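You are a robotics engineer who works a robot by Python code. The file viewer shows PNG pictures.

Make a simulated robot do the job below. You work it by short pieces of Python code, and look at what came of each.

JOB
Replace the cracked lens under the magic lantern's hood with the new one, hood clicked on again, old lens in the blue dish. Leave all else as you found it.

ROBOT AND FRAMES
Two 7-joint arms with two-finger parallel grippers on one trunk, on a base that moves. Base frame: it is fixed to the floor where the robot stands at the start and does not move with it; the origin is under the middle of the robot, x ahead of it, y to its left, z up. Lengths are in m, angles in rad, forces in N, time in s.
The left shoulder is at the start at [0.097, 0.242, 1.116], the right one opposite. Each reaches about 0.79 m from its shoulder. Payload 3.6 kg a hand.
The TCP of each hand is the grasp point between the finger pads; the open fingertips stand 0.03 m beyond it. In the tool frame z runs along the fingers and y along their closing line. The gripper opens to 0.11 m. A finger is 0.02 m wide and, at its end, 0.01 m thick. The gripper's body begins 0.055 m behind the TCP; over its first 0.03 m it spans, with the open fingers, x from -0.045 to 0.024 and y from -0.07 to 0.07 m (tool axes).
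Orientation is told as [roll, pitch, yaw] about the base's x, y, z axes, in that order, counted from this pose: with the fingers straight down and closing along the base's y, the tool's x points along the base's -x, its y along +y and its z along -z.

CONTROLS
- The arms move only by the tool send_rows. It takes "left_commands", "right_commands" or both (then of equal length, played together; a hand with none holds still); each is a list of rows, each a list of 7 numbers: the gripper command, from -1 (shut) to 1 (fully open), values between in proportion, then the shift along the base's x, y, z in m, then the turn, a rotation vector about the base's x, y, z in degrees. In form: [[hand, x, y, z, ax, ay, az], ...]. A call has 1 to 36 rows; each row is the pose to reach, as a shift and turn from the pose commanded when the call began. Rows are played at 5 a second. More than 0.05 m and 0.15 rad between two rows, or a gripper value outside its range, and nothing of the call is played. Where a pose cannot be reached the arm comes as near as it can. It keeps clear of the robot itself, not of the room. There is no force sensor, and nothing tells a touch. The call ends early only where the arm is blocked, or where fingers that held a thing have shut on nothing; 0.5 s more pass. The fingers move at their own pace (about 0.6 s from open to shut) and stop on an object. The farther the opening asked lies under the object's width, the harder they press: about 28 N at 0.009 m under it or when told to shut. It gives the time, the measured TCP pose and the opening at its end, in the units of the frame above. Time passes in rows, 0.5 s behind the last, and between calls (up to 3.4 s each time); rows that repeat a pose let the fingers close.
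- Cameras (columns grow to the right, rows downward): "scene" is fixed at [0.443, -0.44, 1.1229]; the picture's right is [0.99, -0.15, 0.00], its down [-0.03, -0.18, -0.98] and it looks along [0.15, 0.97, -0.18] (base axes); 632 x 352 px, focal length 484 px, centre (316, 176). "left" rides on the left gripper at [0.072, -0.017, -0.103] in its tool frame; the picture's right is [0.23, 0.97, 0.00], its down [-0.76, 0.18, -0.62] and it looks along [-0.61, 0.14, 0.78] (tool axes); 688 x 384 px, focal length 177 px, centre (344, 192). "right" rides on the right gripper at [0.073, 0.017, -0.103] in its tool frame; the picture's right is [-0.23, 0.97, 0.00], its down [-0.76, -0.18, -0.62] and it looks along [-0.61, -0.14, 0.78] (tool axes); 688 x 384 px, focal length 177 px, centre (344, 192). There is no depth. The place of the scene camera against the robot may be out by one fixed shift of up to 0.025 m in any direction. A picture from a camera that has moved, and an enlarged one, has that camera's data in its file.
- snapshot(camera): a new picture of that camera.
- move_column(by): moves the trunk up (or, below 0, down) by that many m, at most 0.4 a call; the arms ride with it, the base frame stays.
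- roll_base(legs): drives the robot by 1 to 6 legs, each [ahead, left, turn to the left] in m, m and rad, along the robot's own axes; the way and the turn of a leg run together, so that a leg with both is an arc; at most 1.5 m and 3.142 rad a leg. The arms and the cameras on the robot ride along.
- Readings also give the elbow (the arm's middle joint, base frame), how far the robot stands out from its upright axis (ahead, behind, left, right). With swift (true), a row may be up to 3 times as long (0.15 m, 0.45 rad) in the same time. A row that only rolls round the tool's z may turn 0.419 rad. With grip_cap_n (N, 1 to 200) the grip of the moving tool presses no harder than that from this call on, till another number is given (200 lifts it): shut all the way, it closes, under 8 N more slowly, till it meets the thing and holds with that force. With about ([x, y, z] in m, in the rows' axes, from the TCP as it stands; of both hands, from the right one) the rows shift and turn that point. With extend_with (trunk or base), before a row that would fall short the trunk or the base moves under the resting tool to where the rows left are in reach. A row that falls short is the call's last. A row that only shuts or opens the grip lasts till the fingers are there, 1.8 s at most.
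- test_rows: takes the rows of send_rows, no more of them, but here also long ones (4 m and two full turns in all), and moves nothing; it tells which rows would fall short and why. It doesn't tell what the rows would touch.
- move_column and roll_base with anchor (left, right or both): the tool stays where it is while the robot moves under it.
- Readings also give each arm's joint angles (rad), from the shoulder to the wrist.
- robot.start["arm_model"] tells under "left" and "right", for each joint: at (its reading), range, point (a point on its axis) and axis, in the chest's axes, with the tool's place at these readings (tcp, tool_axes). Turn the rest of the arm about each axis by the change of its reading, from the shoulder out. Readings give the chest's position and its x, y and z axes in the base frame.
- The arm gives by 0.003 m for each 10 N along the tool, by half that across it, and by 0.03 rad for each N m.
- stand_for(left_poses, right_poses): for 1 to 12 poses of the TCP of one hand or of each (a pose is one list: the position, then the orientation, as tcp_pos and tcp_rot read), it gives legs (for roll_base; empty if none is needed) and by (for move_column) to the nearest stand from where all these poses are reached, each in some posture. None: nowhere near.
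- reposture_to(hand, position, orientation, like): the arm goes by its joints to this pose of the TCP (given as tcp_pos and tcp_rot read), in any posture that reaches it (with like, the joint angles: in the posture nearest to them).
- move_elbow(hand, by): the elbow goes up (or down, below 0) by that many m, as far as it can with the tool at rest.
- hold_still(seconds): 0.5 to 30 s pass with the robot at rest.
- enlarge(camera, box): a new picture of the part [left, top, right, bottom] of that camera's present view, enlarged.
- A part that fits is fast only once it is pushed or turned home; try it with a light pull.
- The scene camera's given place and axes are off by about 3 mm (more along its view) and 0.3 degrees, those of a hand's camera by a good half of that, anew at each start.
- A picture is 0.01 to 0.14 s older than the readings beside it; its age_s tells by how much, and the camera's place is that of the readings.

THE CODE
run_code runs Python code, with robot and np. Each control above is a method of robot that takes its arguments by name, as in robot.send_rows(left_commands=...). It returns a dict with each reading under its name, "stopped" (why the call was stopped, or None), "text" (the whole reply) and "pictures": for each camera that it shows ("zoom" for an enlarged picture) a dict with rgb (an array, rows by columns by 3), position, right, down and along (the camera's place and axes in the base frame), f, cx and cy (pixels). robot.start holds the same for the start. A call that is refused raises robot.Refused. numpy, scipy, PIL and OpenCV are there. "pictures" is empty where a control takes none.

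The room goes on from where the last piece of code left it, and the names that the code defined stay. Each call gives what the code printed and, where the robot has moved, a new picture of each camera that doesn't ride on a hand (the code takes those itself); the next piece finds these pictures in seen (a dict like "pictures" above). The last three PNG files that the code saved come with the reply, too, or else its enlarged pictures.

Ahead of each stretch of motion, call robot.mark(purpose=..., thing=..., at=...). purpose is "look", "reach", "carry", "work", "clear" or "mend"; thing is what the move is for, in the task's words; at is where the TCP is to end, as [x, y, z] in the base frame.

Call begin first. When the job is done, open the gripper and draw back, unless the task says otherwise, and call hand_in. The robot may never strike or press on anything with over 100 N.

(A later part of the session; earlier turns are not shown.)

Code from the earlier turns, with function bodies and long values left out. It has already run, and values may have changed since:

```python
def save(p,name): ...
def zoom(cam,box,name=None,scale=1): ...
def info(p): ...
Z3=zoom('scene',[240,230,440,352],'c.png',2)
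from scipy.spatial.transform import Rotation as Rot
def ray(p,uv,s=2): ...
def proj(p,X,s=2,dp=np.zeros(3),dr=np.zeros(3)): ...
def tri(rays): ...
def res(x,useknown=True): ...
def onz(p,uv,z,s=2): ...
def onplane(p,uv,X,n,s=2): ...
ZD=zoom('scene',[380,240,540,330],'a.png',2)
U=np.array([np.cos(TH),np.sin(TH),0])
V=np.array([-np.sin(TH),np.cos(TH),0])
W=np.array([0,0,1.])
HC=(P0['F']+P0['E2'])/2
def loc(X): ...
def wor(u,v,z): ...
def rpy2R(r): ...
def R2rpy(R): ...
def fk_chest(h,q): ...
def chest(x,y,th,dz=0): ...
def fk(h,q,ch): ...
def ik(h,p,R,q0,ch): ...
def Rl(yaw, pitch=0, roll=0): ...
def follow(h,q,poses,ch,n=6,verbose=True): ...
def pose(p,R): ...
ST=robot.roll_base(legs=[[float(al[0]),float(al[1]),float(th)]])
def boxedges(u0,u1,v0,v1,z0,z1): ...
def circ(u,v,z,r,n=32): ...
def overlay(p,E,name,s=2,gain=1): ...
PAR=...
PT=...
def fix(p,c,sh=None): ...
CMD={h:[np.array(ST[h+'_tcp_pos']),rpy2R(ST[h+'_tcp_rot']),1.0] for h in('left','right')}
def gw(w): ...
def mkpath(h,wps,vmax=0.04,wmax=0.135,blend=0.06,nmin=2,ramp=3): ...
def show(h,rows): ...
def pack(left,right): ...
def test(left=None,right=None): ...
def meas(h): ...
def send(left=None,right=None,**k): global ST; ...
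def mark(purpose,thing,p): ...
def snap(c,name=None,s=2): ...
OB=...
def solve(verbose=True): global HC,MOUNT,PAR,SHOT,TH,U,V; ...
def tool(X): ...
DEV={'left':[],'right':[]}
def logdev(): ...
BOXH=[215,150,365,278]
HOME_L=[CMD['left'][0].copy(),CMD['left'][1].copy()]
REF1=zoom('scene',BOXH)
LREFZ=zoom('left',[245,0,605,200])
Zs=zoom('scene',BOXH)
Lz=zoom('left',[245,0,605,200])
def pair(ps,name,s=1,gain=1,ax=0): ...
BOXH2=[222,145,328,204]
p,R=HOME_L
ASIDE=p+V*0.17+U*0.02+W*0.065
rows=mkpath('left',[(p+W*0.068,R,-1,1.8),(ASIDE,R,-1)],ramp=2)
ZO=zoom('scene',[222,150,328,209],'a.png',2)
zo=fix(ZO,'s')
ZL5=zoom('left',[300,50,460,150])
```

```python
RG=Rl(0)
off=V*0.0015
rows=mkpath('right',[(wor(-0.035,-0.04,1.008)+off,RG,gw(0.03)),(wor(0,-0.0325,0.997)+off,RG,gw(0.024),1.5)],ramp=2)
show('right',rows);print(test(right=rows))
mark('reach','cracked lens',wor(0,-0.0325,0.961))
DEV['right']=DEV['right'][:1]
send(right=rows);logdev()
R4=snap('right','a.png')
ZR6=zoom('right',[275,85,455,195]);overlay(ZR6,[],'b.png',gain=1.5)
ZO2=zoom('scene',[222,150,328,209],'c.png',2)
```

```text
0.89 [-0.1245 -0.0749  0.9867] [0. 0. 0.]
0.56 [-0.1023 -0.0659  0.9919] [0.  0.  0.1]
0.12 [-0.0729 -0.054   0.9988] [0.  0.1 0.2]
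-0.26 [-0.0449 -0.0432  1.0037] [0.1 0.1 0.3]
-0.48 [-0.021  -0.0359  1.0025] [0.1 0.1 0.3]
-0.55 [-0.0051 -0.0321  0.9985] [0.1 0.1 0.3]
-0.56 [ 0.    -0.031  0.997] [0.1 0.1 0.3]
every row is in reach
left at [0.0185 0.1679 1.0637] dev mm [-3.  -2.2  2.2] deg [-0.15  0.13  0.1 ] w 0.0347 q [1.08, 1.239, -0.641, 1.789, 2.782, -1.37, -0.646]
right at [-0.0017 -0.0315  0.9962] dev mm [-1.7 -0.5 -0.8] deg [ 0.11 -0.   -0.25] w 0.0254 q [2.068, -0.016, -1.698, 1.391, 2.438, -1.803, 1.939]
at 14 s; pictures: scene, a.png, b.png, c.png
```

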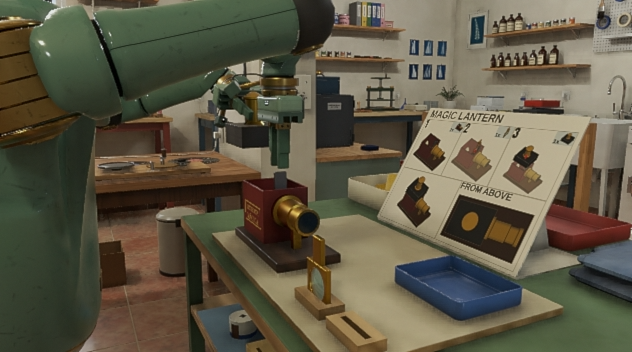

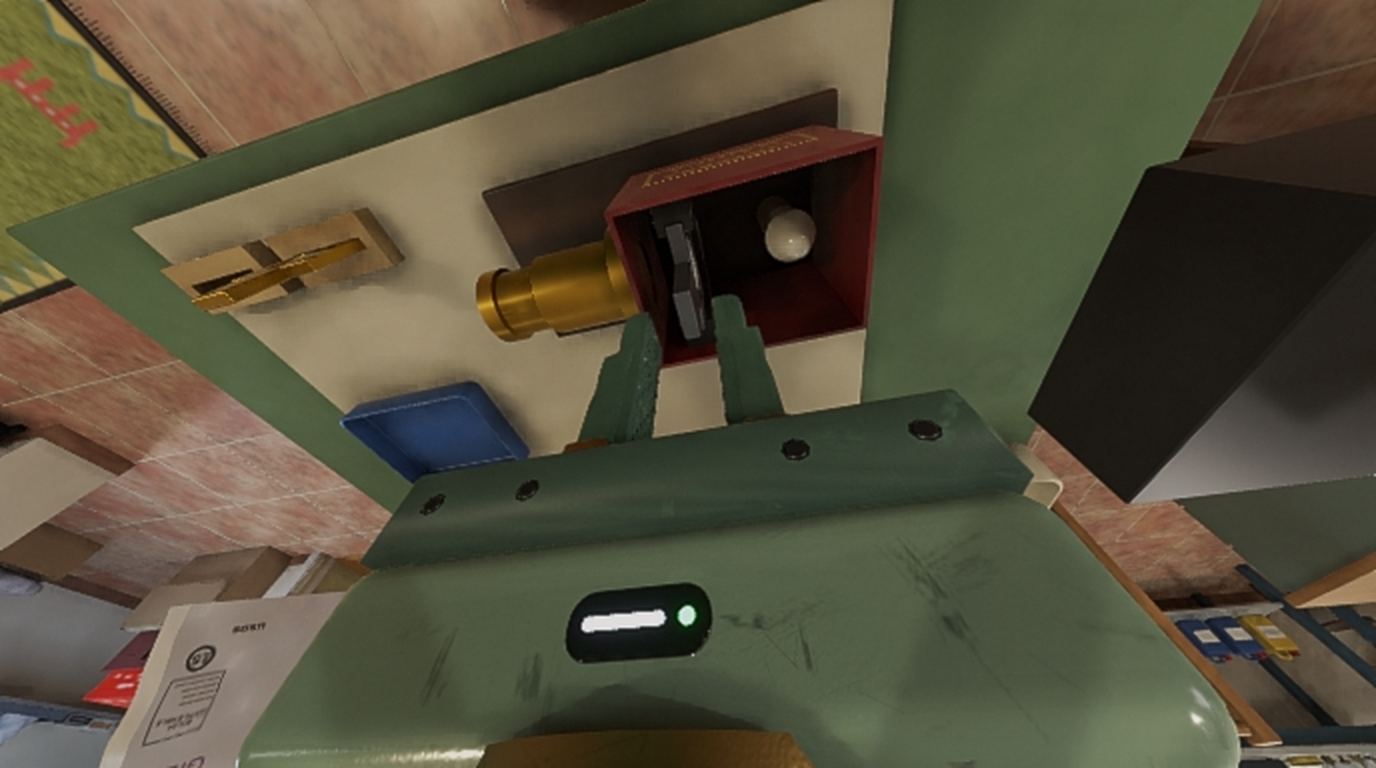

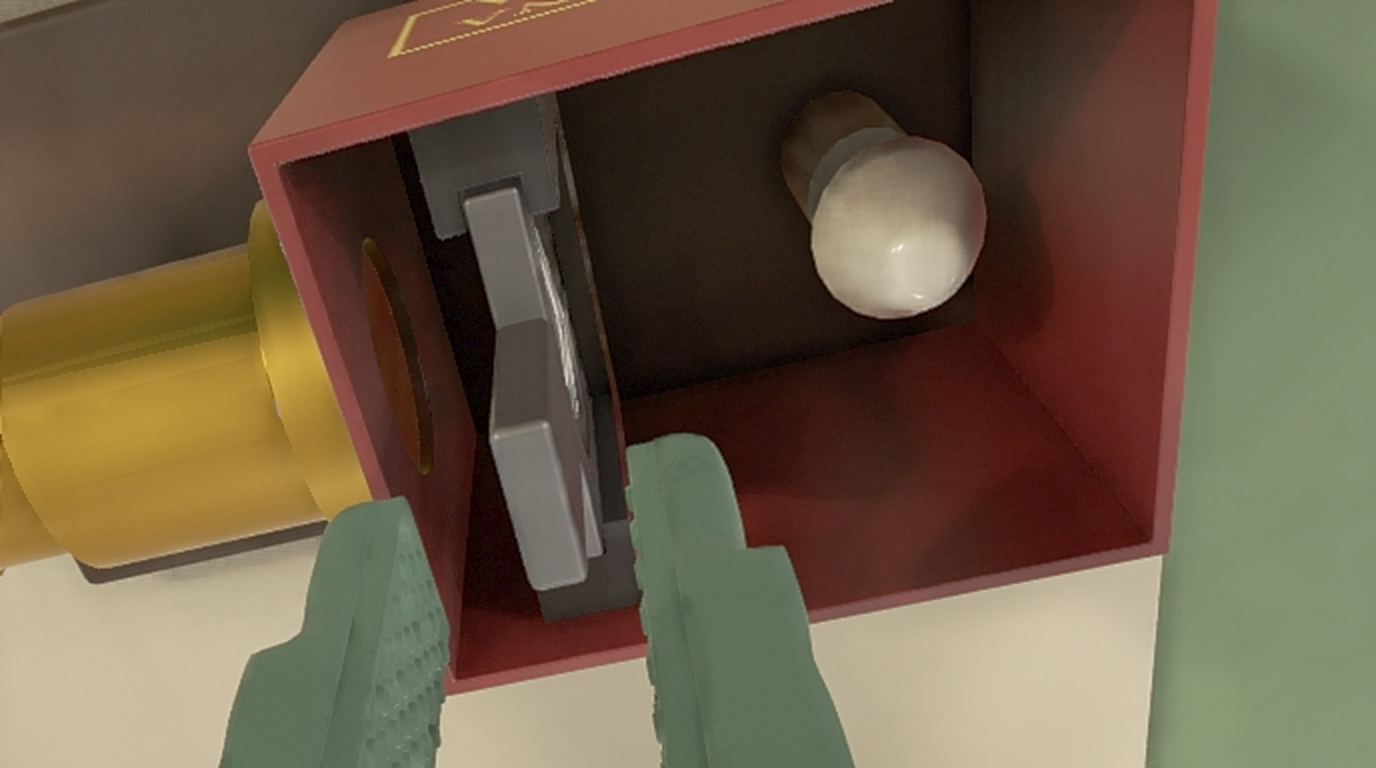

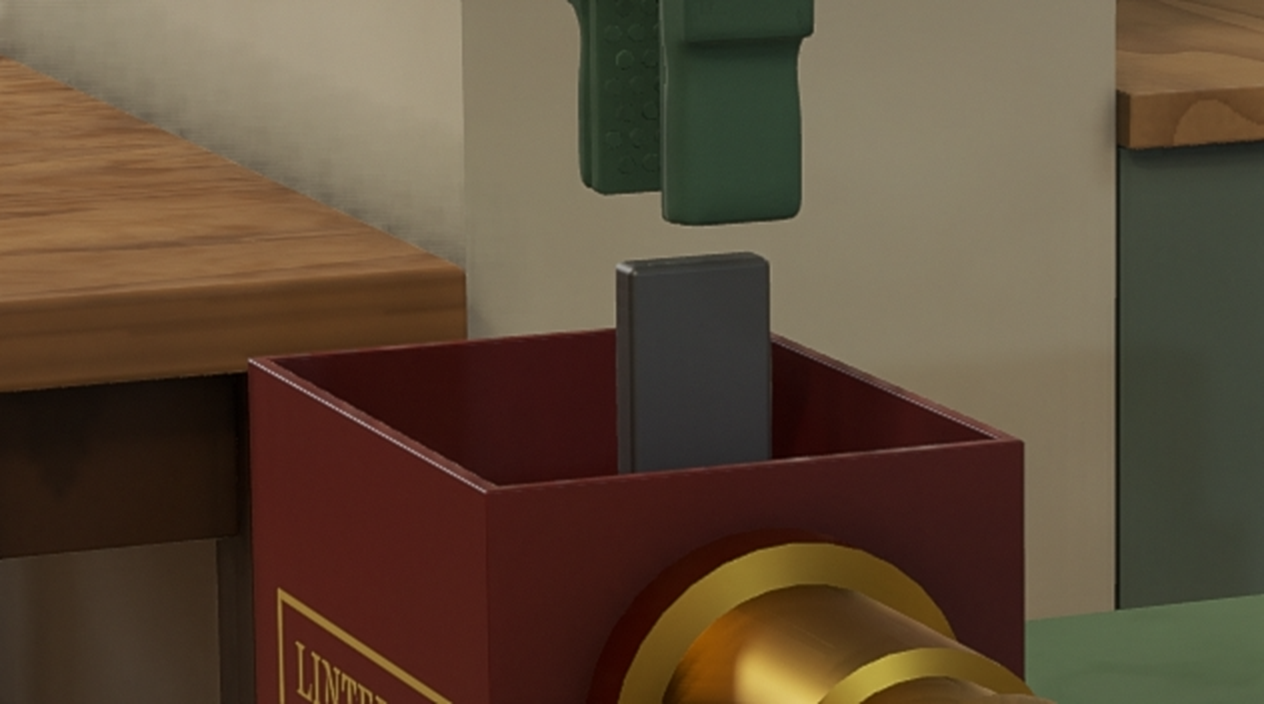

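```python
PAR.update(rz=.9293,ou=0.,ov=-.0325,oz=.958)
PT.update(R1='(-bu,-bv,rz)',R2='(-bu,bv,rz)',R3='(bu,bv,rz)',R4='(bu,-bv,rz)',
 O1='(ou-tw,ov-nt,oz)',O2='(ou-tw,ov+nt,oz)',O3='(ou+tw,ov+nt,oz)',O4='(ou+tw,ov-nt,oz)',O5='(ou-nw,ov-nt-0.0003,oz-nz2+nz1)',O6='(ou-nw,ov+nt+0.0003,oz-nz2+nz1)')
OB+=[(k,'s','s0',ZO2,uv) for k,uv in [('R1',(487,493)),('R2',(248,359)),('R4',(1024,441)),('O1',(633,267)),('O2',(618,263)),('O4',(768,258)),('O3',(752,252))]]
OB+=[(k,'r','r3',ZR6,uv) for k,uv in [('R1',(248,148)),('R3',(1168,553)),('A',(345,22)),('G',(389,56)),('O1',(492,436)),('O2',(547,424)),('O3',(585,580)),('O4',(534,590)),('O5',(465,200)),('O6',(516,188))]]
ZR7=zoom('right',[70,85,215,170]);overlay(ZR7,[],'a.png')
ZR8=zoom('right',[155,175,285,250]);overlay(ZR8,[],'b.png')
solve()
p,R=meas('right');c=fix(ZR6,'r')
f1,f2=[tool(onplane(c,uv,p+R[:,2]*0.03,R[:,2])) for uv in[(404,497),(626,447)]];print(f1,f2,(f1+f2)/2)
pt=p+SHOT['r3'][:3];print('tcp by fit',loc(pt),'cmd',loc(CMD['right'][0]))
print('tab in tool',R.T@(wor(PAR['ou'],PAR['ov'],PAR['oz'])-pt))
c=fix(ZR6,'r','r3')
for z in(0.905,0.91,0.915,0.92): print(z,[loc(onz(c,uv,z))[:2] for uv in [(457,189),(522,175),(441,238),(558,210),(545,620)]])
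zo=fix(ZO2,'s')
print('fingers in scene',loc(onplane(zo,(738,222),wor(0,PAR['ov']-0.0227,0),V)),loc(onplane(zo,(595,193),wor(0,PAR['ov']+0.0127,0),V)),loc(onplane(zo,(663,218),wor(0,PAR['ov']-0.0127,0),V)),loc(onplane(zo,(801,212),wor(0,PAR['ov']-0.0217,0),V)))
```

```text
cost 35.134302066375255 105
hx=0.4914±1.3, hy=0.4951±1.3, th=0.2963±2.1, hu=0.0482±0.3, hv=0.0636±0.3, hz0=0.9221±1.4, hz1=0.9674±1.3, bu=0.0452±0.2, bv=0.0600±0.3, bz=0.8296±1.5, lv=0.0440±0.2, lz0=0.8543±1.5, lz1=0.8922±1.4, nu=-0.0498±0.5, nv=-0.3011±1.3, nt=0.0033±0.1, nw=0.0298±0.2, tw=0.0114±0.1, nz1=0.8737±1.5, nz2=0.9119±1.4, ku=-0.0498±0.5, kv=-0.3011±1.3, kv2=-0.4013±1.7, ka=0.0198±0.1, kb=0.0399±0.2, kz=0.8269±1.6, rz=0.9293±1.4, ou=0.0001±0.2, ov=-0.0321±0.3, oz=0.9574±1.4
{'s': array([-0.013 ,  0.0038, -0.0103,  0.002 , -0.0015, -0.001 ]), 'l': array([-0.0018, -0.0011, -0.0001,  0.001 ,  0.0009,  0.0015]), 'r': array([ 0.0005,  0.0017, -0.0014,  0.0007, -0.0005,  0.0028])}
{'l0': array([-0.    , -0.0008, -0.    , -0.0014,  0.    ,  0.0002]), 'l1': array([ 0.0003,  0.0002, -0.0004,  0.0014,  0.0006,  0.0008]), 'l2': array([-0.0004,  0.0002, -0.0006,  0.0009, -0.0012, -0.0001]), 'r0': array([ 0.0001,  0.0003, -0.    ,  0.0004,  0.0008, -0.0005]), 'r1': array([-0.0003, -0.0003,  0.0004,  0.0002, -0.    , -0.0005]), 'r2': array([ 0.0006, -0.0003,  0.    ,  0.0001, -0.0006,  0.0001]), 'r3': array([-0.0002,  0.0007,  0.0006, -0.    ,  0.    ,  0.    ])}
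[('A2', 'l1', array([-2.5,  0.3]))]
[ 0.0087 -0.016   0.03  ] [0.0089 0.0112 0.03  ] [ 0.0088 -0.0024  0.03  ]
tcp by fit [-0.0015 -0.0306  0.9968] cmd [ 0.0002 -0.0308  0.997 ]
tab in tool [-0.0016 -0.0016  0.0394]
0.905 [array([-0.0282, -0.0381]), array([-0.0278, -0.0281]), array([-0.0219, -0.0424]), array([-0.0217, -0.024 ]), array([ 0.0491, -0.0428])]
0.91 [array([-0.0293, -0.0375]), array([-0.029 , -0.0278]), array([-0.0233, -0.0417]), array([-0.023 , -0.0238]), array([ 0.046 , -0.0421])]
0.915 [array([-0.0305, -0.0369]), array([-0.0301, -0.0274]), array([-0.0246, -0.041 ]), array([-0.0243, -0.0235]), array([ 0.0429, -0.0414])]
0.92 [array([-0.0316, -0.0363]), array([-0.0313, -0.0271]), array([-0.0259, -0.0403]), array([-0.0257, -0.0233]), array([ 0.0398, -0.0407])]
fingers in scene [-0.0013 -0.0548  0.967 ] [-0.0115 -0.0194  0.9671] [-0.0098 -0.0448  0.9668] [ 0.0097 -0.0538  0.9677]
at 14 s; pictures: a.png, b.png
```

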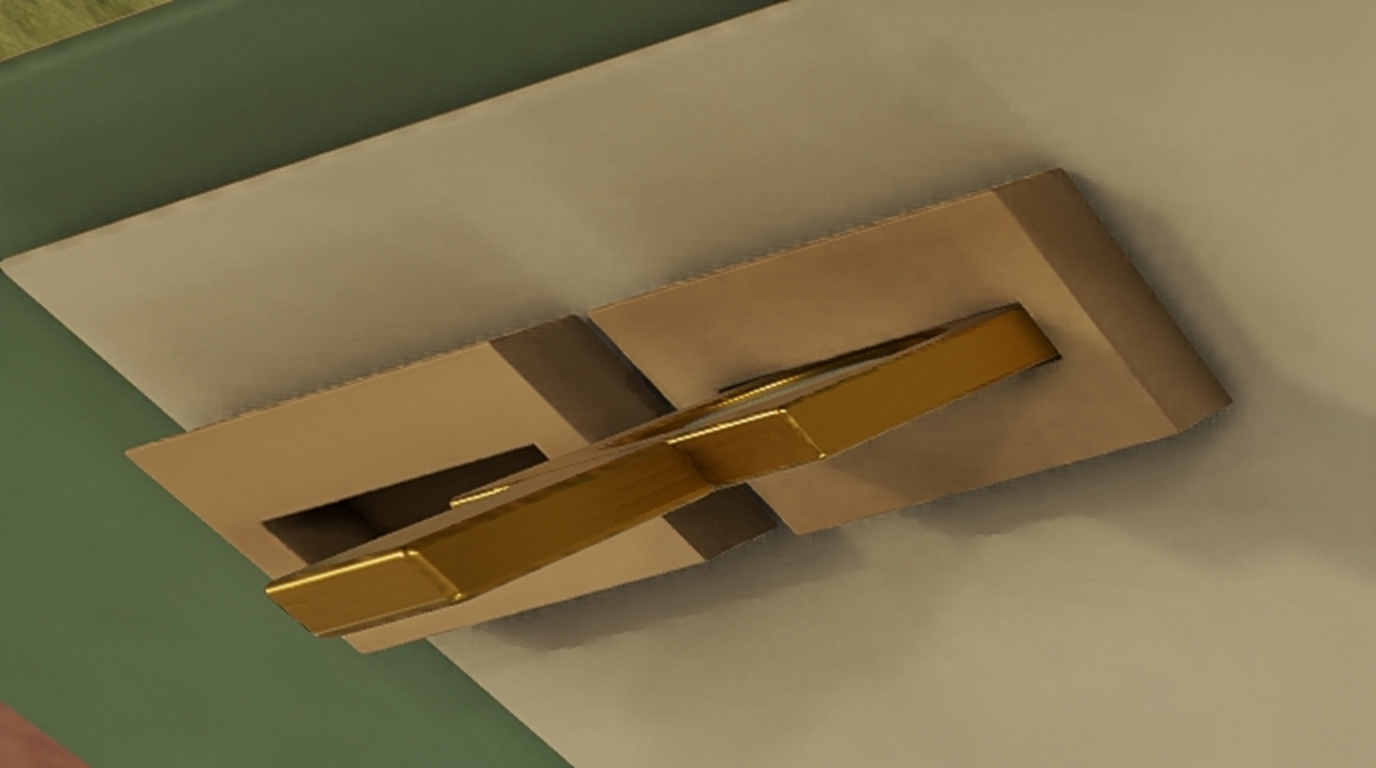

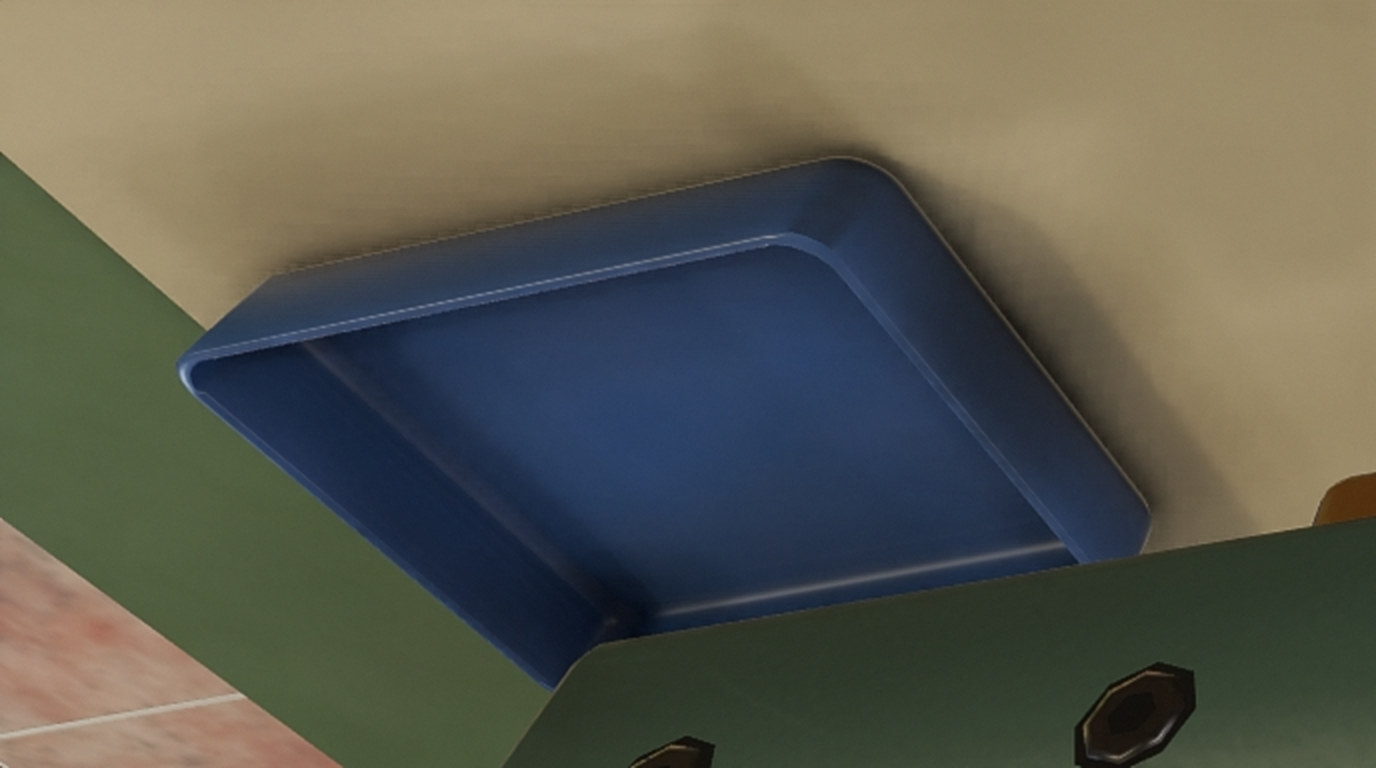

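```python
p=CMD['right'][0]+U*0.0008+V*0.0005-W*0.0355
rows=mkpath('right',[(p,RG,gw(0.02),2.5)],ramp=2)
send(right=rows);logdev()
BR=[275,75,455,215]
ZR9=zoom('right',BR);ZO3=zoom('scene',[222,150,328,209])
send(right=[[-1,0,0,0,0,0,0]]);logdev()
HOME_R=[CMD['right'][0].copy(),CMD['right'][1].copy()];HOME_Rm=meas('right')
ZR10=zoom('right',BR);ZO4=zoom('scene',[222,150,328,209]);R5=snap('right')
pair([ZR9,ZR10],'a.png',2,1.5);pair([ZO3,ZO4],'b.png',2,1.3)
```

```text
left at [0.0186 0.1681 1.0638] dev mm [-3.1 -2.2  2.3] deg [-0.15  0.13  0.1 ] w 0.0347 q [1.084, 1.241, -0.639, 1.791, 2.782, -1.37, -0.642]
right at [ 0.0004 -0.0309  0.9624] dev mm [-0.6 -0.6  0.9] deg [ 0.   -0.    0.16] w 0.0191 q [1.997, -0.014, -1.71, 1.412, 2.349, -1.766, 1.939]
left at [0.0187 0.1681 1.0637] dev mm [-3.  -2.2  2.2] deg [-0.15  0.13  0.1 ] w 0.0347 q [1.084, 1.241, -0.639, 1.791, 2.782, -1.37, -0.642]
right at [ 0.0003 -0.0315  0.9637] dev mm [-0.7 -1.1  2.2] deg [-0.    0.11  0.16] w 0.0073 q [1.995, -0.014, -1.709, 1.408, 2.351, -1.766, 1.937]
at 16 s; pictures: scene, a.png, b.png
```

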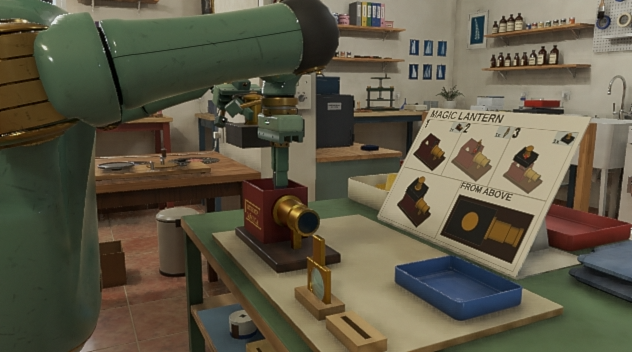

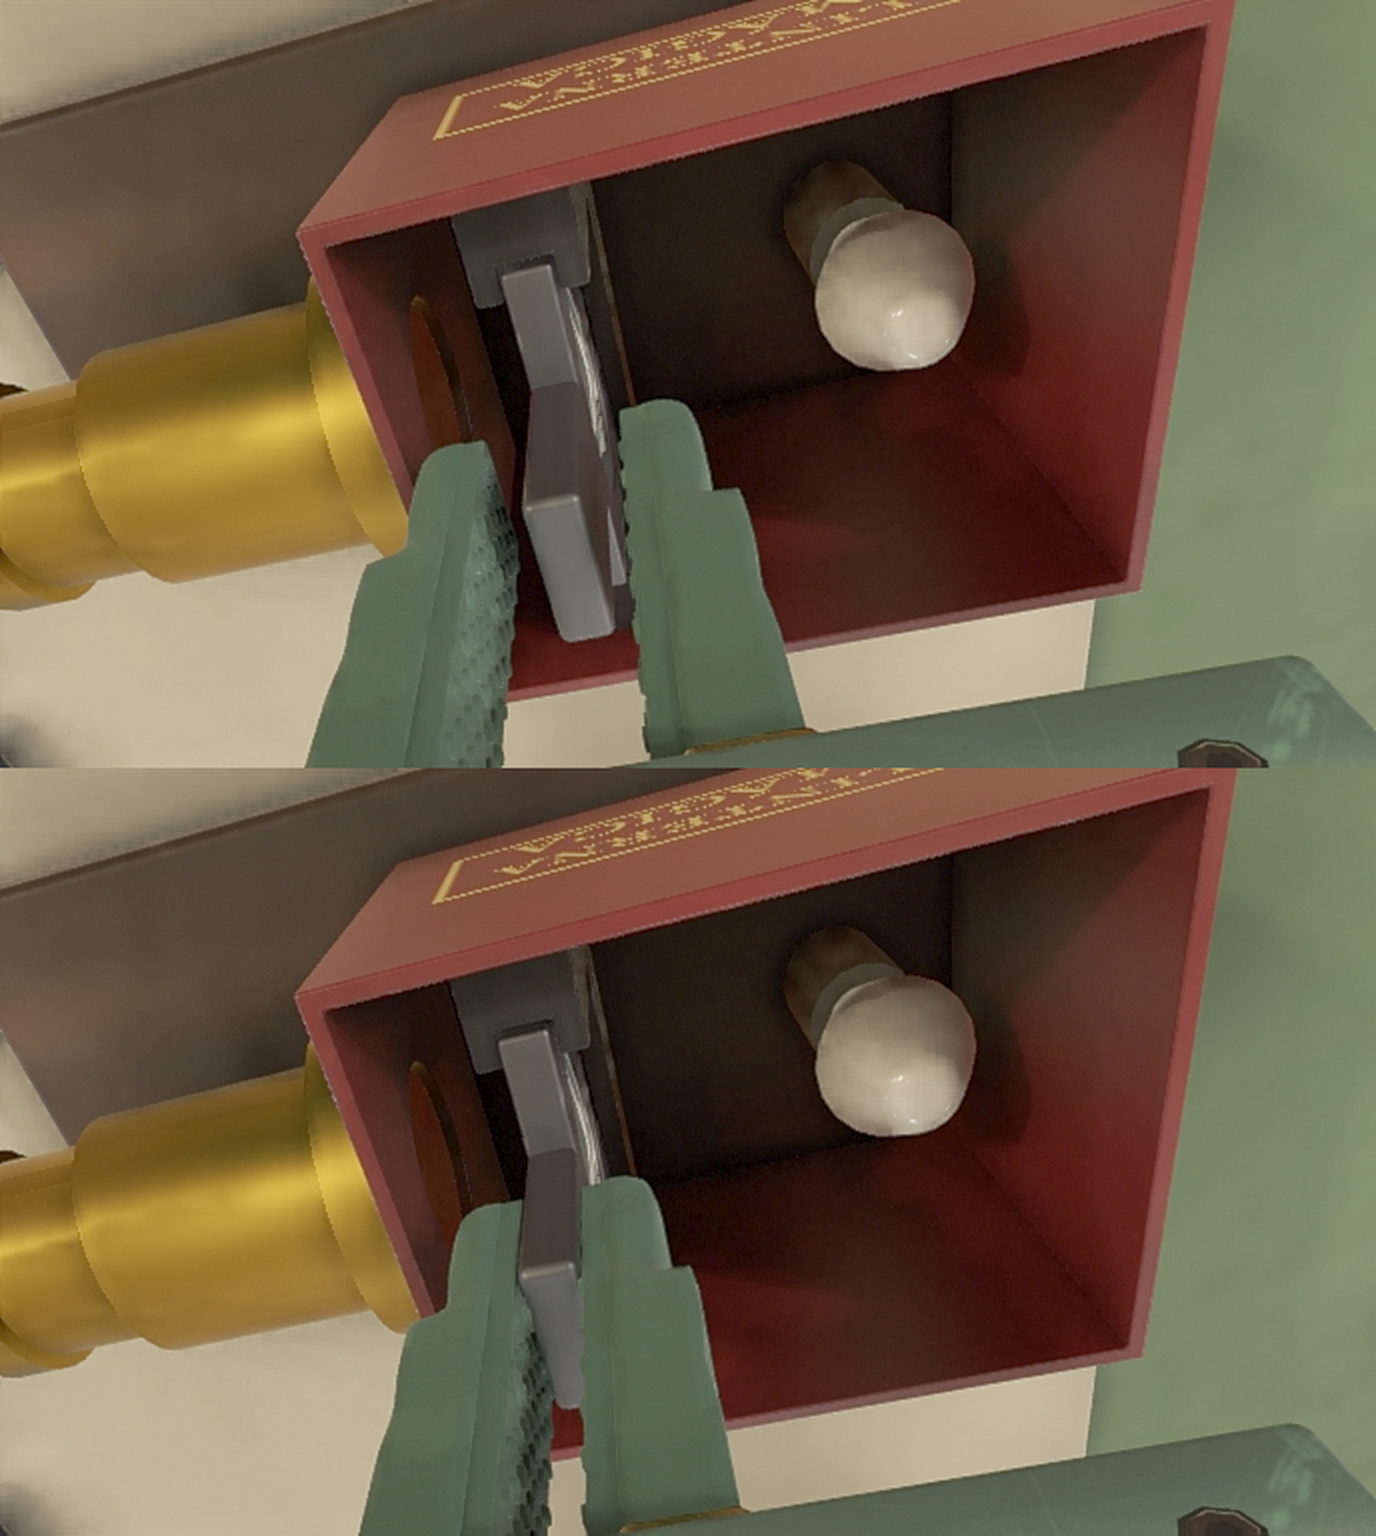

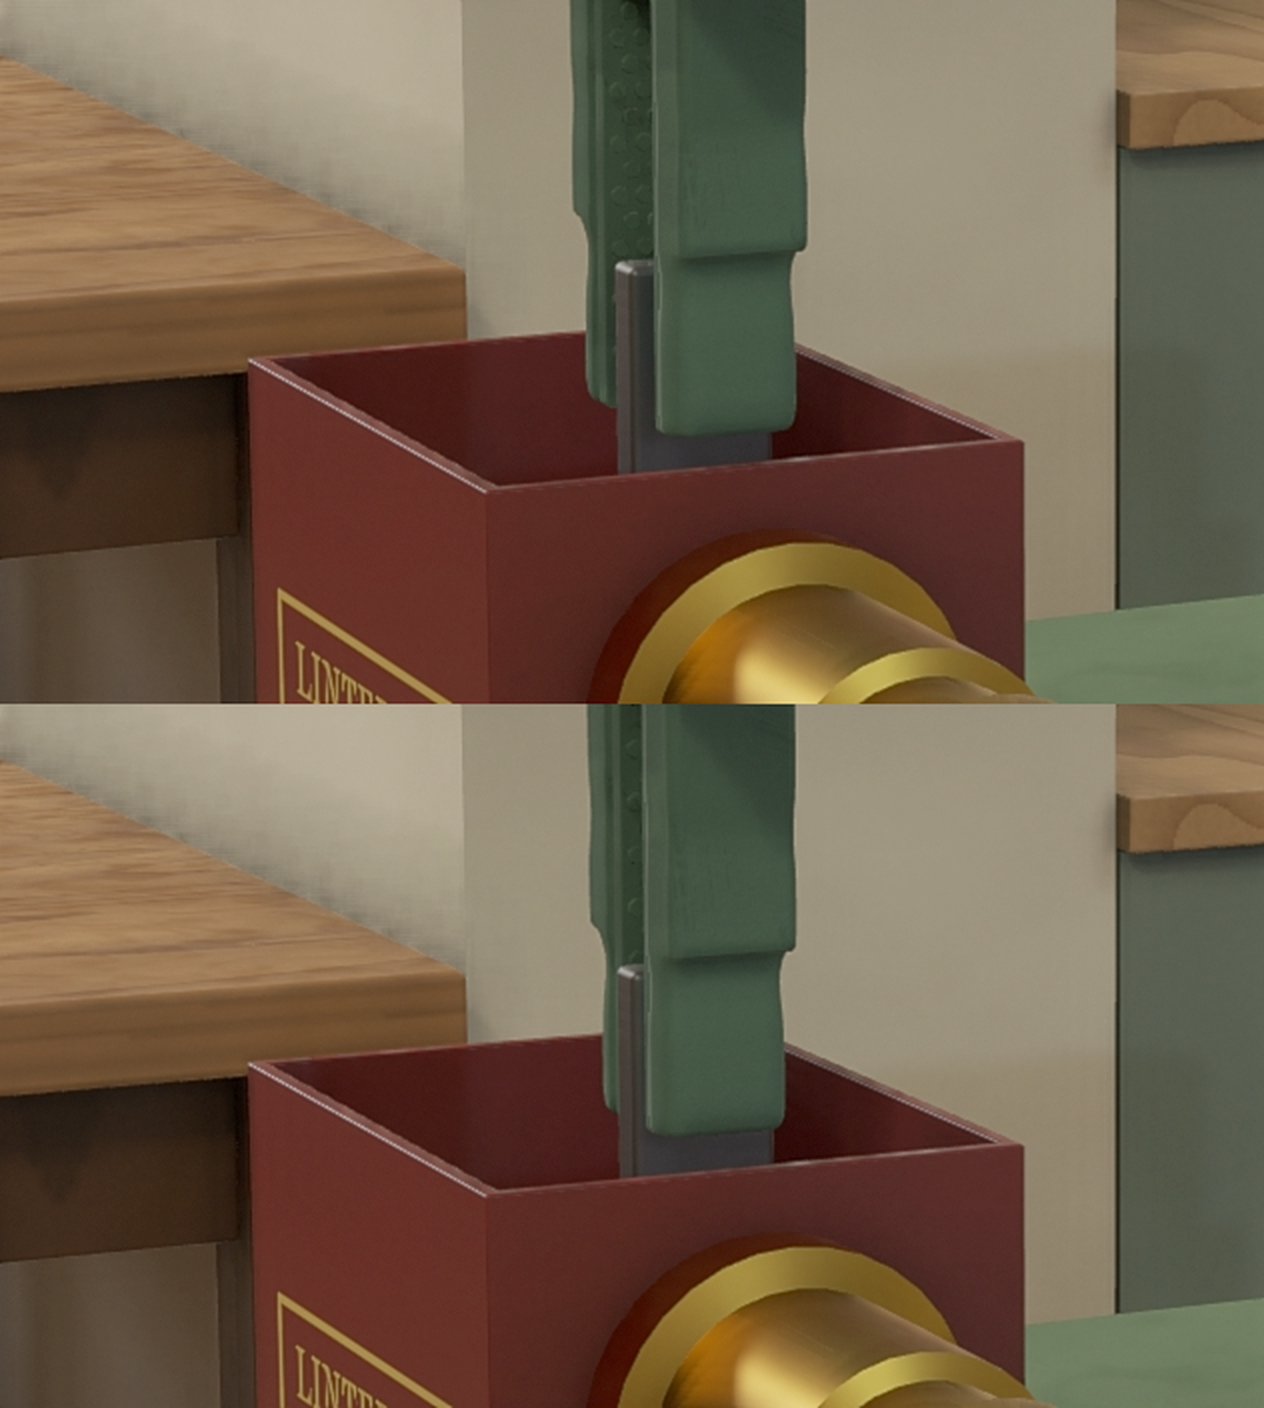

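```python
mark('work','cracked lens',CMD['right'][0]+W*0.09)
send(right=[[-1,0,0,z,0,0,0] for z in(0.002,0.007,0.015,0.027,0.042,0.058,0.074,0.085,0.09)]);logdev()
ZR11=zoom('right',BR);overlay(ZR11,[],'a.png',gain=1.5)
BS2=[200,112,365,204]
ZO5=zoom('scene',BS2,'b.png',2)
R6=snap('right','c.png')
```

```text
left at [0.0187 0.1682 1.0636] dev mm [-3.  -2.1  2.1] deg [-0.15  0.13  0.1 ] w 0.0347 q [1.084, 1.241, -0.639, 1.791, 2.782, -1.37, -0.642]
right at [ 0.0002 -0.0313  1.0523] dev mm [-0.9 -1.   0.8] deg [ 0.   -0.    0.16] w 0.0073 q [2.171, -0.028, -1.656, 1.319, 2.588, -1.918, 1.944]
at 18 s; pictures: scene, a.png, b.png, c.png
```

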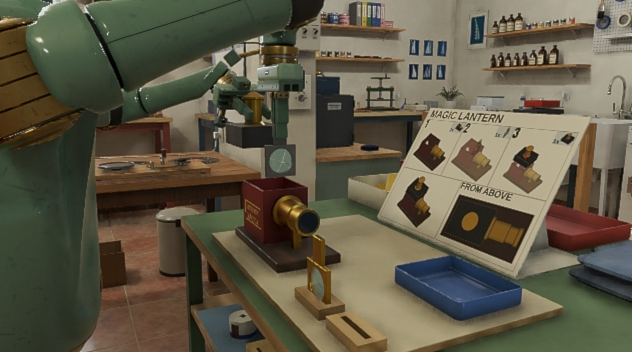

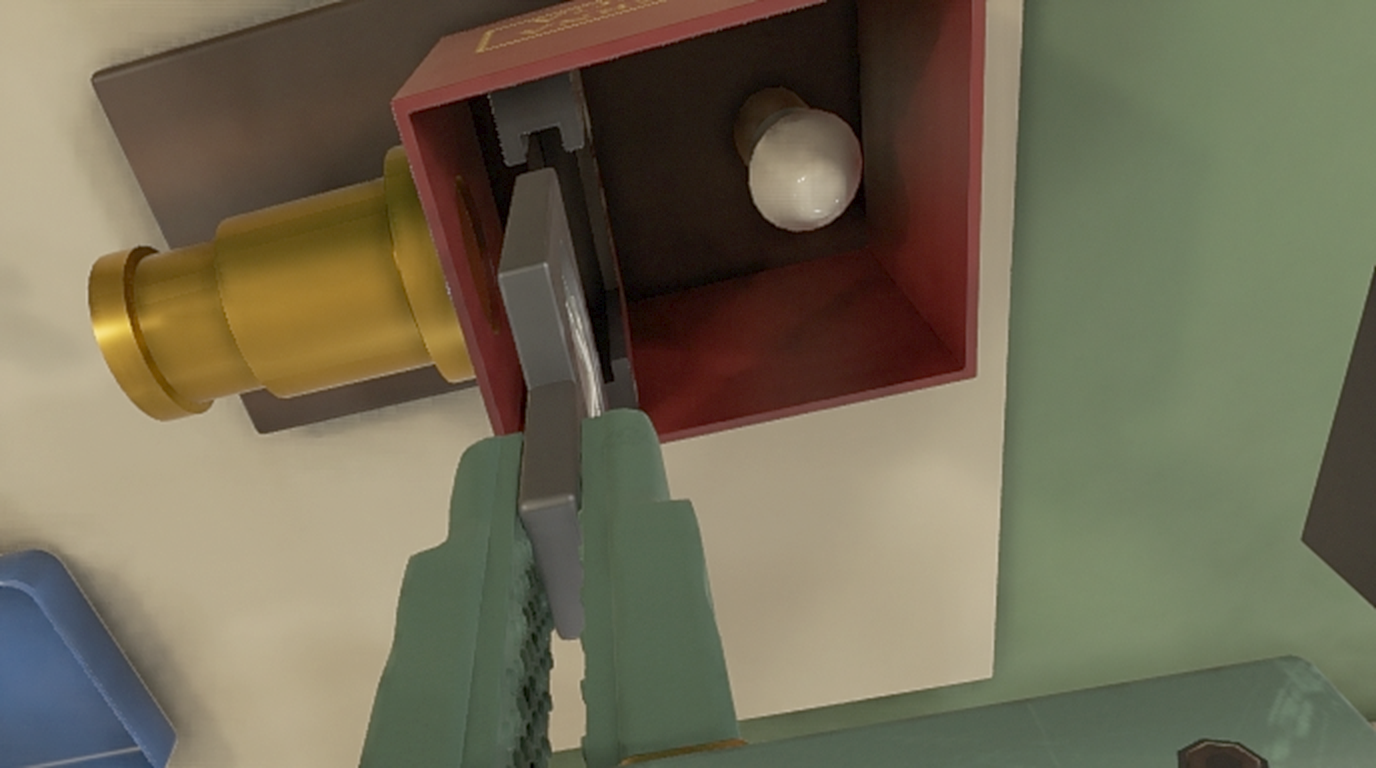

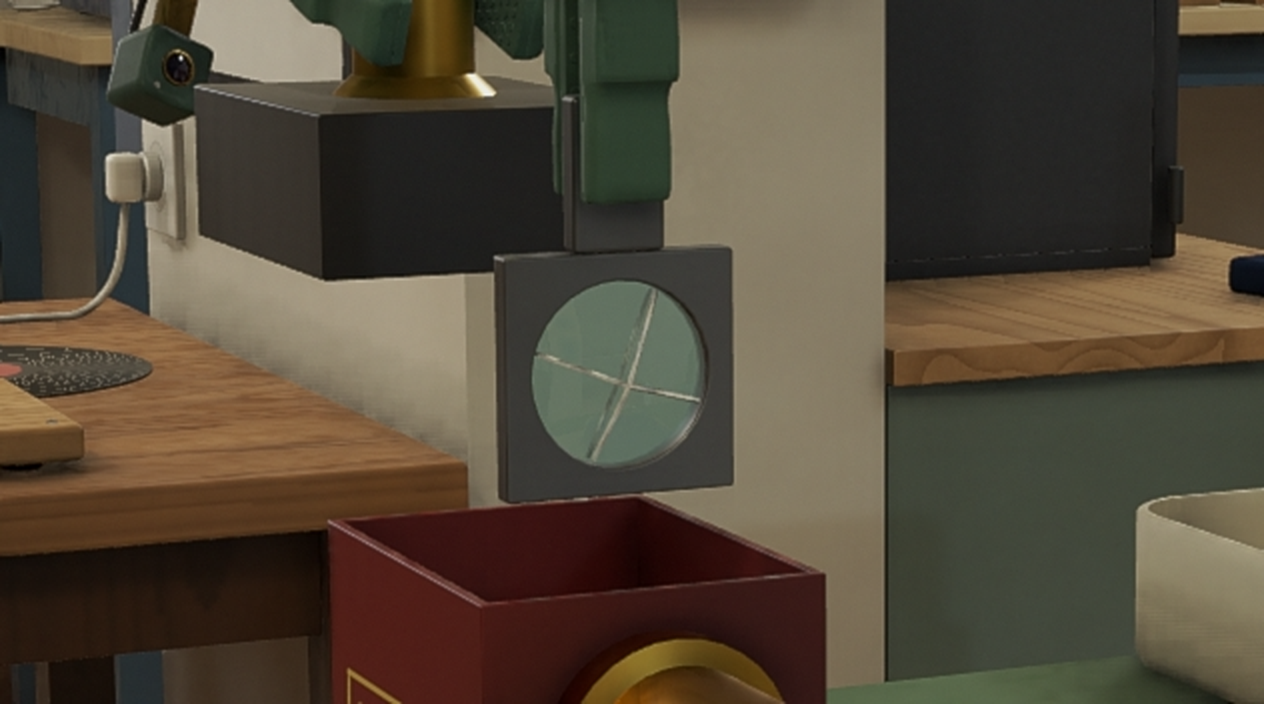

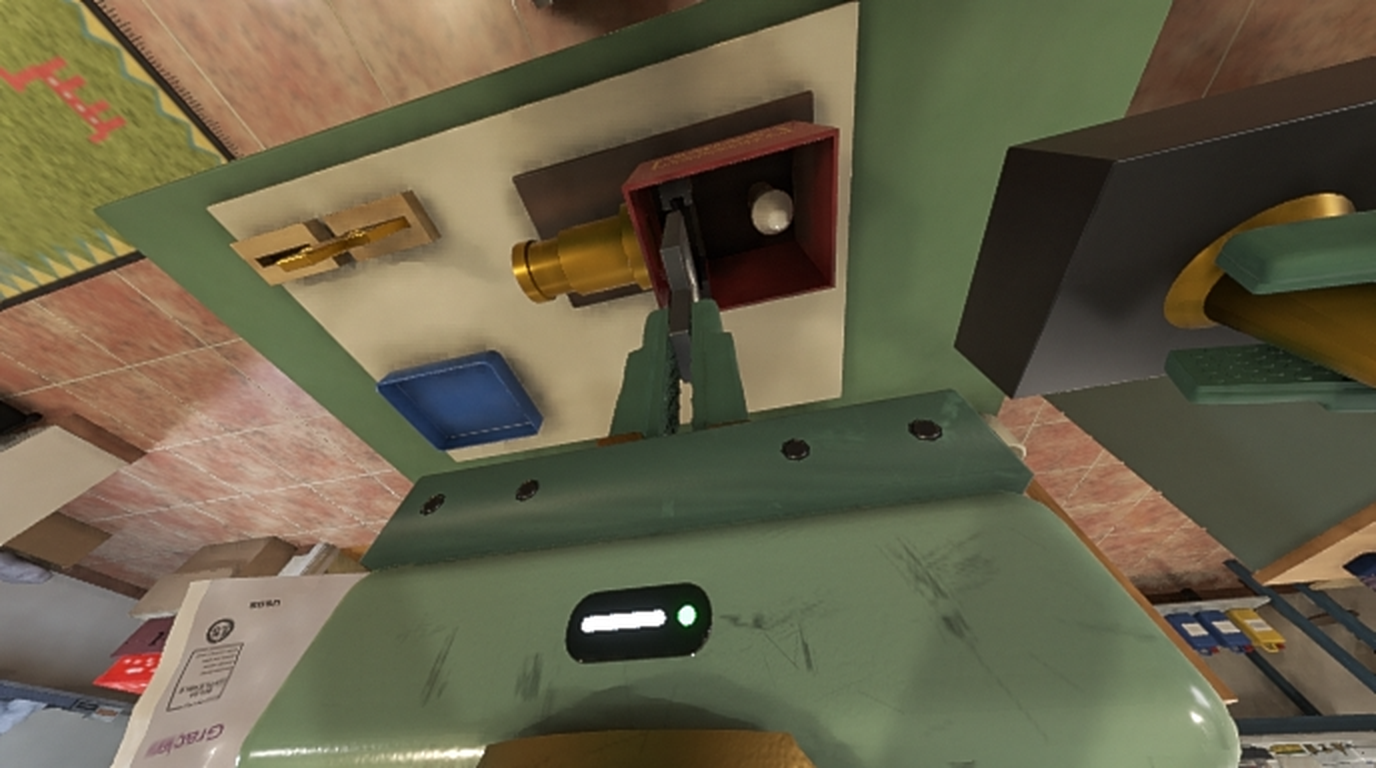

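```python
PT.update(N2='(ku+ka,kv+kb,kz)',O22='(ku+ka,kv-kb,kz)',P2='(ku+ka,kv2+kb,kz)',S2='(nu+nt,nv+nw,nz1)')
OB+=[(k,'r','r3',ZR7,uv) for k,uv in [('J',(411,552)),('K',(268,591)),('L',(458,598)),('M',(317,636)),('S',(783,410)),('S2',(823,456)),('N',(991,189)),('O',(587,313)),('P',(489,341)),('Q',(124,453)),('R',(361,654)),('N2',(1177,433)),('O22',(798,535)),('P2',(706,561))]]
OB+=[(k,'r','r4',ZR9,uv) for k,uv in [('R1',(296,232)),('R3',(1140,590)),('A',(398,98)),('G',(435,138)),('O1',(526,506)),('O2',(578,496)),('O3',(612,633)),('O4',(563,641)),('O5',(503,276)),('O6',(551,265))]]
OB+=[(k,'r','r5',ZR11,uv) for k,uv in [('R1',(390,101)),('R3',(976,377)),('A',(442,37)),('G',(478,51))]]
solve()
zd=fix(ZD,'s');ZB=PAR['kz']-0.015
z3=fix(Z3,'s');print('board z',onplane(z3,(510,524),wor(PAR['ku']-PAR['ka'],PAR['kv']-PAR['kb'],0),V)[2])
c=fix(ZR8,'r','r3')
for a,b in[((103,205),(812,225)),((625,500),(163,359))]:
    X,e=tri([ray(zd,a),ray(c,b)]);print(loc(X),e)
for uv in [(103,205),(570,114),(1137,369),(625,500)]: print(loc(onz(zd,uv,X[2])))
print('inner walls',loc(onz(c,(950,415),X[2])),loc(onz(c,(350,515),X[2])),loc(onz(zd,(880,431),X[2])))
print('floor edge',loc(onplane(zd,(800,365),wor(0.203,0,0),U)),loc(onplane(zd,(565,250),wor(0.203,-0.283,0),V)))
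zo=fix(ZO5,'s')
print('lens corners',[loc(onplane(zo,uv,wor(0,-0.036,0),V)) for uv in[(510,502),(733,485),(505,259),(732,248),(630,201)]])
print({h:np.round(np.array(DEV[h])[:,:3]@np.stack([U,V,W],1)*1000,1) for h in DEV})
```

```text
cost 46.499918966447865 133
hx=0.4914±1.3, hy=0.4949±1.3, th=0.2959±2.0, hu=0.0482±0.2, hv=0.0636±0.3, hz0=0.9220±1.4, hz1=0.9673±1.4, bu=0.0451±0.2, bv=0.0599±0.3, bz=0.8295±1.6, lv=0.0440±0.2, lz0=0.8542±1.5, lz1=0.8920±1.5, nu=-0.0498±0.4, nv=-0.3010±1.2, nt=0.0033±0.1, nw=0.0297±0.2, tw=0.0115±0.1, nz1=0.8737±1.5, nz2=0.9119±1.5, ku=-0.0499±0.4, kv=-0.3010±1.2, kv2=-0.4012±1.6, ka=0.0198±0.1, kb=0.0399±0.2, kz=0.8270±1.6, rz=0.9292±1.4, ou=0.0001±0.2, ov=-0.0320±0.2, oz=0.9573±1.4
{'s': array([-0.0134,  0.0042, -0.0103,  0.0018, -0.0015, -0.0015]), 'l': array([-0.0019, -0.0012, -0.    ,  0.0011,  0.0006,  0.0017]), 'r': array([ 0.0007,  0.0017, -0.0017,  0.001 , -0.0006,  0.0027])}
{'l0': array([-0.    , -0.0007, -0.    , -0.0016,  0.0001,  0.    ]), 'l1': array([ 0.0004,  0.0001, -0.0004,  0.0015,  0.0006,  0.0008]), 'l2': array([-0.0004,  0.0001, -0.0006,  0.0009, -0.0011, -0.0001]), 'r0': array([ 0.0003,  0.0001, -0.0002,  0.0001,  0.0008, -0.0007]), 'r1': array([-0.0001, -0.0004,  0.0002, -0.    , -0.0001, -0.0009]), 'r2': array([ 0.0008, -0.0005, -0.0002, -0.0001, -0.0006, -0.0004]), 'r3': array([ 0.    ,  0.0002,  0.0002,  0.0006, -0.0002,  0.0005]), 'r4': array([-0.0003,  0.0001,  0.0014, -0.0002,  0.0003,  0.0003]), 'r5': array([-0.0005,  0.0009,  0.0001,  0.0002,  0.0002,  0.0002])}
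[('A2', 'l1', array([-2.5,  0.3])), ('O4', 'r4', array([ 2.1, -0. ]))]
board z 0.8115948298490516
[ 0.0907 -0.276   0.8386] [np.float64(0.00010065795694104852), np.float64(0.00010065795694093876)]
[ 0.0916 -0.4248  0.8381] [np.float64(7.506323978714813e-05), np.float64(7.506323978735383e-05)]
[ 0.0914 -0.2749  0.8381]
[ 0.2129 -0.2733  0.8381]
[ 0.2121 -0.423   0.8381]
[ 0.0918 -0.4247  0.8381]
inner walls [ 0.1432 -0.2804  0.8381] [ 0.1401 -0.4244  0.8381] [ 0.1504 -0.4228  0.8381]
floor edge [ 0.203  -0.3524  0.8133] [ 0.2047 -0.283   0.8121]
lens corners [array([-0.0286, -0.036 ,  0.9491]), array([ 0.0304, -0.036 ,  0.9487]), array([-0.0288, -0.036 ,  1.0085]), array([ 0.0306, -0.036 ,  1.0082]), array([ 0.0036, -0.036 ,  1.021 ])]
{'left': array([[-0.5, -3.3,  1.6],
       [-1.8, -1.2,  2.6],
       [-2.5, -1.4,  1.2],
       [-3.3, -1.9,  2.6],
       [-3. , -2.2,  2.2],
       [-3.1, -2.2,  2.3],
       [-3. , -2.2,  2.2],
       [-3. , -2.1,  2.1]]), 'right': array([[-0.4, -2.9, -0.8],
       [-1.7, -0.5, -0.8],
       [-0.6, -0.6,  0.9],
       [-0.7, -1.1,  2.2],
       [-0.9, -1. ,  0.8]])}
at 18 s; pictures: none, as the robot has not moved
```

```python
OFFR=-U*0.0009-V*0.001+W*0.0005
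YD=-5
def Rdish(a): return Rl(YD,0,90-a)
FLOOR=0.8145
PIV=wor(0.148,-0.2925,FLOOR)
RD=Rdish(29);PD=PIV+W*0.005-RD[:,2]*0.103-OFFR
rows=mkpath('right',[(wor(0.07,-0.17,1.035),Rl(YD/2,0,25),-1),(PD+W*0.06+V*0.005,Rdish(31),-1),(PD,RD,-1,2.2)],blend=0.08)
for r in rows:
    p=CMD['right'][0]+r[1:4];R=Rot.from_rotvec(np.radians(r[4:])).as_matrix()@CMD['right'][1];print(loc(p),loc(p+R[:,2]*0.103))
print(test(right=rows))
ch=(np.array(ST['chest position']),np.array(ST['chest axes']).T)
q=follow('right',np.array(ST['right_joint angles']),[('dish',PD,RD)],ch);print([np.round(loc(x),3) for x in fk('right',q,ch)[2]])
```

```text
[ 0.0039 -0.0358  1.0508] [ 0.0039 -0.034   0.9478]
[ 0.0123 -0.0528  1.0488] [ 0.0124 -0.0455  0.9461]
[ 0.0262 -0.0811  1.0455] [ 0.0267 -0.0648  0.9438]
[ 0.0429 -0.115   1.0414] [ 0.0438 -0.0881  0.942 ]
[ 0.059  -0.1487  1.0361] [ 0.0605 -0.1116  0.94  ]
[ 0.0732 -0.1819  1.0264] [ 0.0755 -0.1354  0.9346]
[ 0.0852 -0.2145  1.0119] [ 0.0883 -0.1595  0.9248]
[ 0.0964 -0.2468  0.9955] [ 0.1004 -0.184   0.914 ]
[ 0.1076 -0.279   0.9789] [ 0.1125 -0.209   0.9036]
[ 0.1186 -0.3112  0.9623] [ 0.1245 -0.2346  0.8938]
[ 0.1293 -0.3421  0.9457] [ 0.136  -0.2597  0.8843]
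[ 0.1372 -0.3656  0.929 ] [ 0.1446 -0.2792  0.8734]
[ 0.1405 -0.3761  0.9119] [ 0.1482 -0.2878  0.8594]
[ 0.141  -0.379   0.8947] [ 0.1488 -0.29    0.8434]
[ 0.141  -0.3803  0.8804] [ 0.1489 -0.2909  0.8299]
[ 0.141  -0.381   0.8718] [ 0.1489 -0.2913  0.8217]
[ 0.141  -0.3812  0.8689] [ 0.1489 -0.2915  0.819 ]
every row is in reach
  right dish     err 0.0000 margin 0.35 [ 1.15  0.62 -0.62  0.83  2.51 -1.87  0.62] elbow [-0.16 -0.51  0.98]
[array([-0.385, -0.273,  1.115]), array([-0.385, -0.341,  1.116]), array([-0.324, -0.396,  1.07 ]), array([-0.16 , -0.51 ,  0.978]), array([-0.069, -0.537,  0.96 ]), array([ 0.127, -0.547,  0.961]), array([ 0.131, -0.499,  0.934])]
at 18 s; pictures: scene
```

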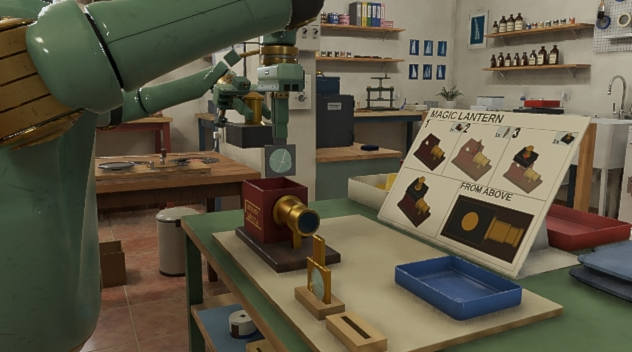

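```python
mark('carry','cracked lens',PD)
send(right=rows);logdev()
R7=snap('right');
DISH=boxedges(.0915,.2125,-.424,-.2745,.8145,.838)
overlay(fix(R7,'r'),DISH,'a.png')
ZR12=zoom('right',[215,60,475,220]);overlay(ZR12,[],'b.png',gain=1.3)
z=zoom('scene',[370,200,560,330],'c.png',2)
```

```text
left at [0.0186 0.168  1.0639] dev mm [-3.1 -2.5  2.4] deg [-0.15  0.13  0.1 ] w 0.0347 q [1.084, 1.241, -0.639, 1.791, 2.782, -1.37, -0.642]
right at [ 0.1399 -0.3824  0.8694] dev mm [-1.2 -1.2  0.5] deg [-0.38 -0.02  0.25] w 0.0073 q [1.187, 0.668, -0.759, 0.845, 2.592, -1.805, 0.574]
at 21 s; pictures: scene, a.png, b.png, c.png
```

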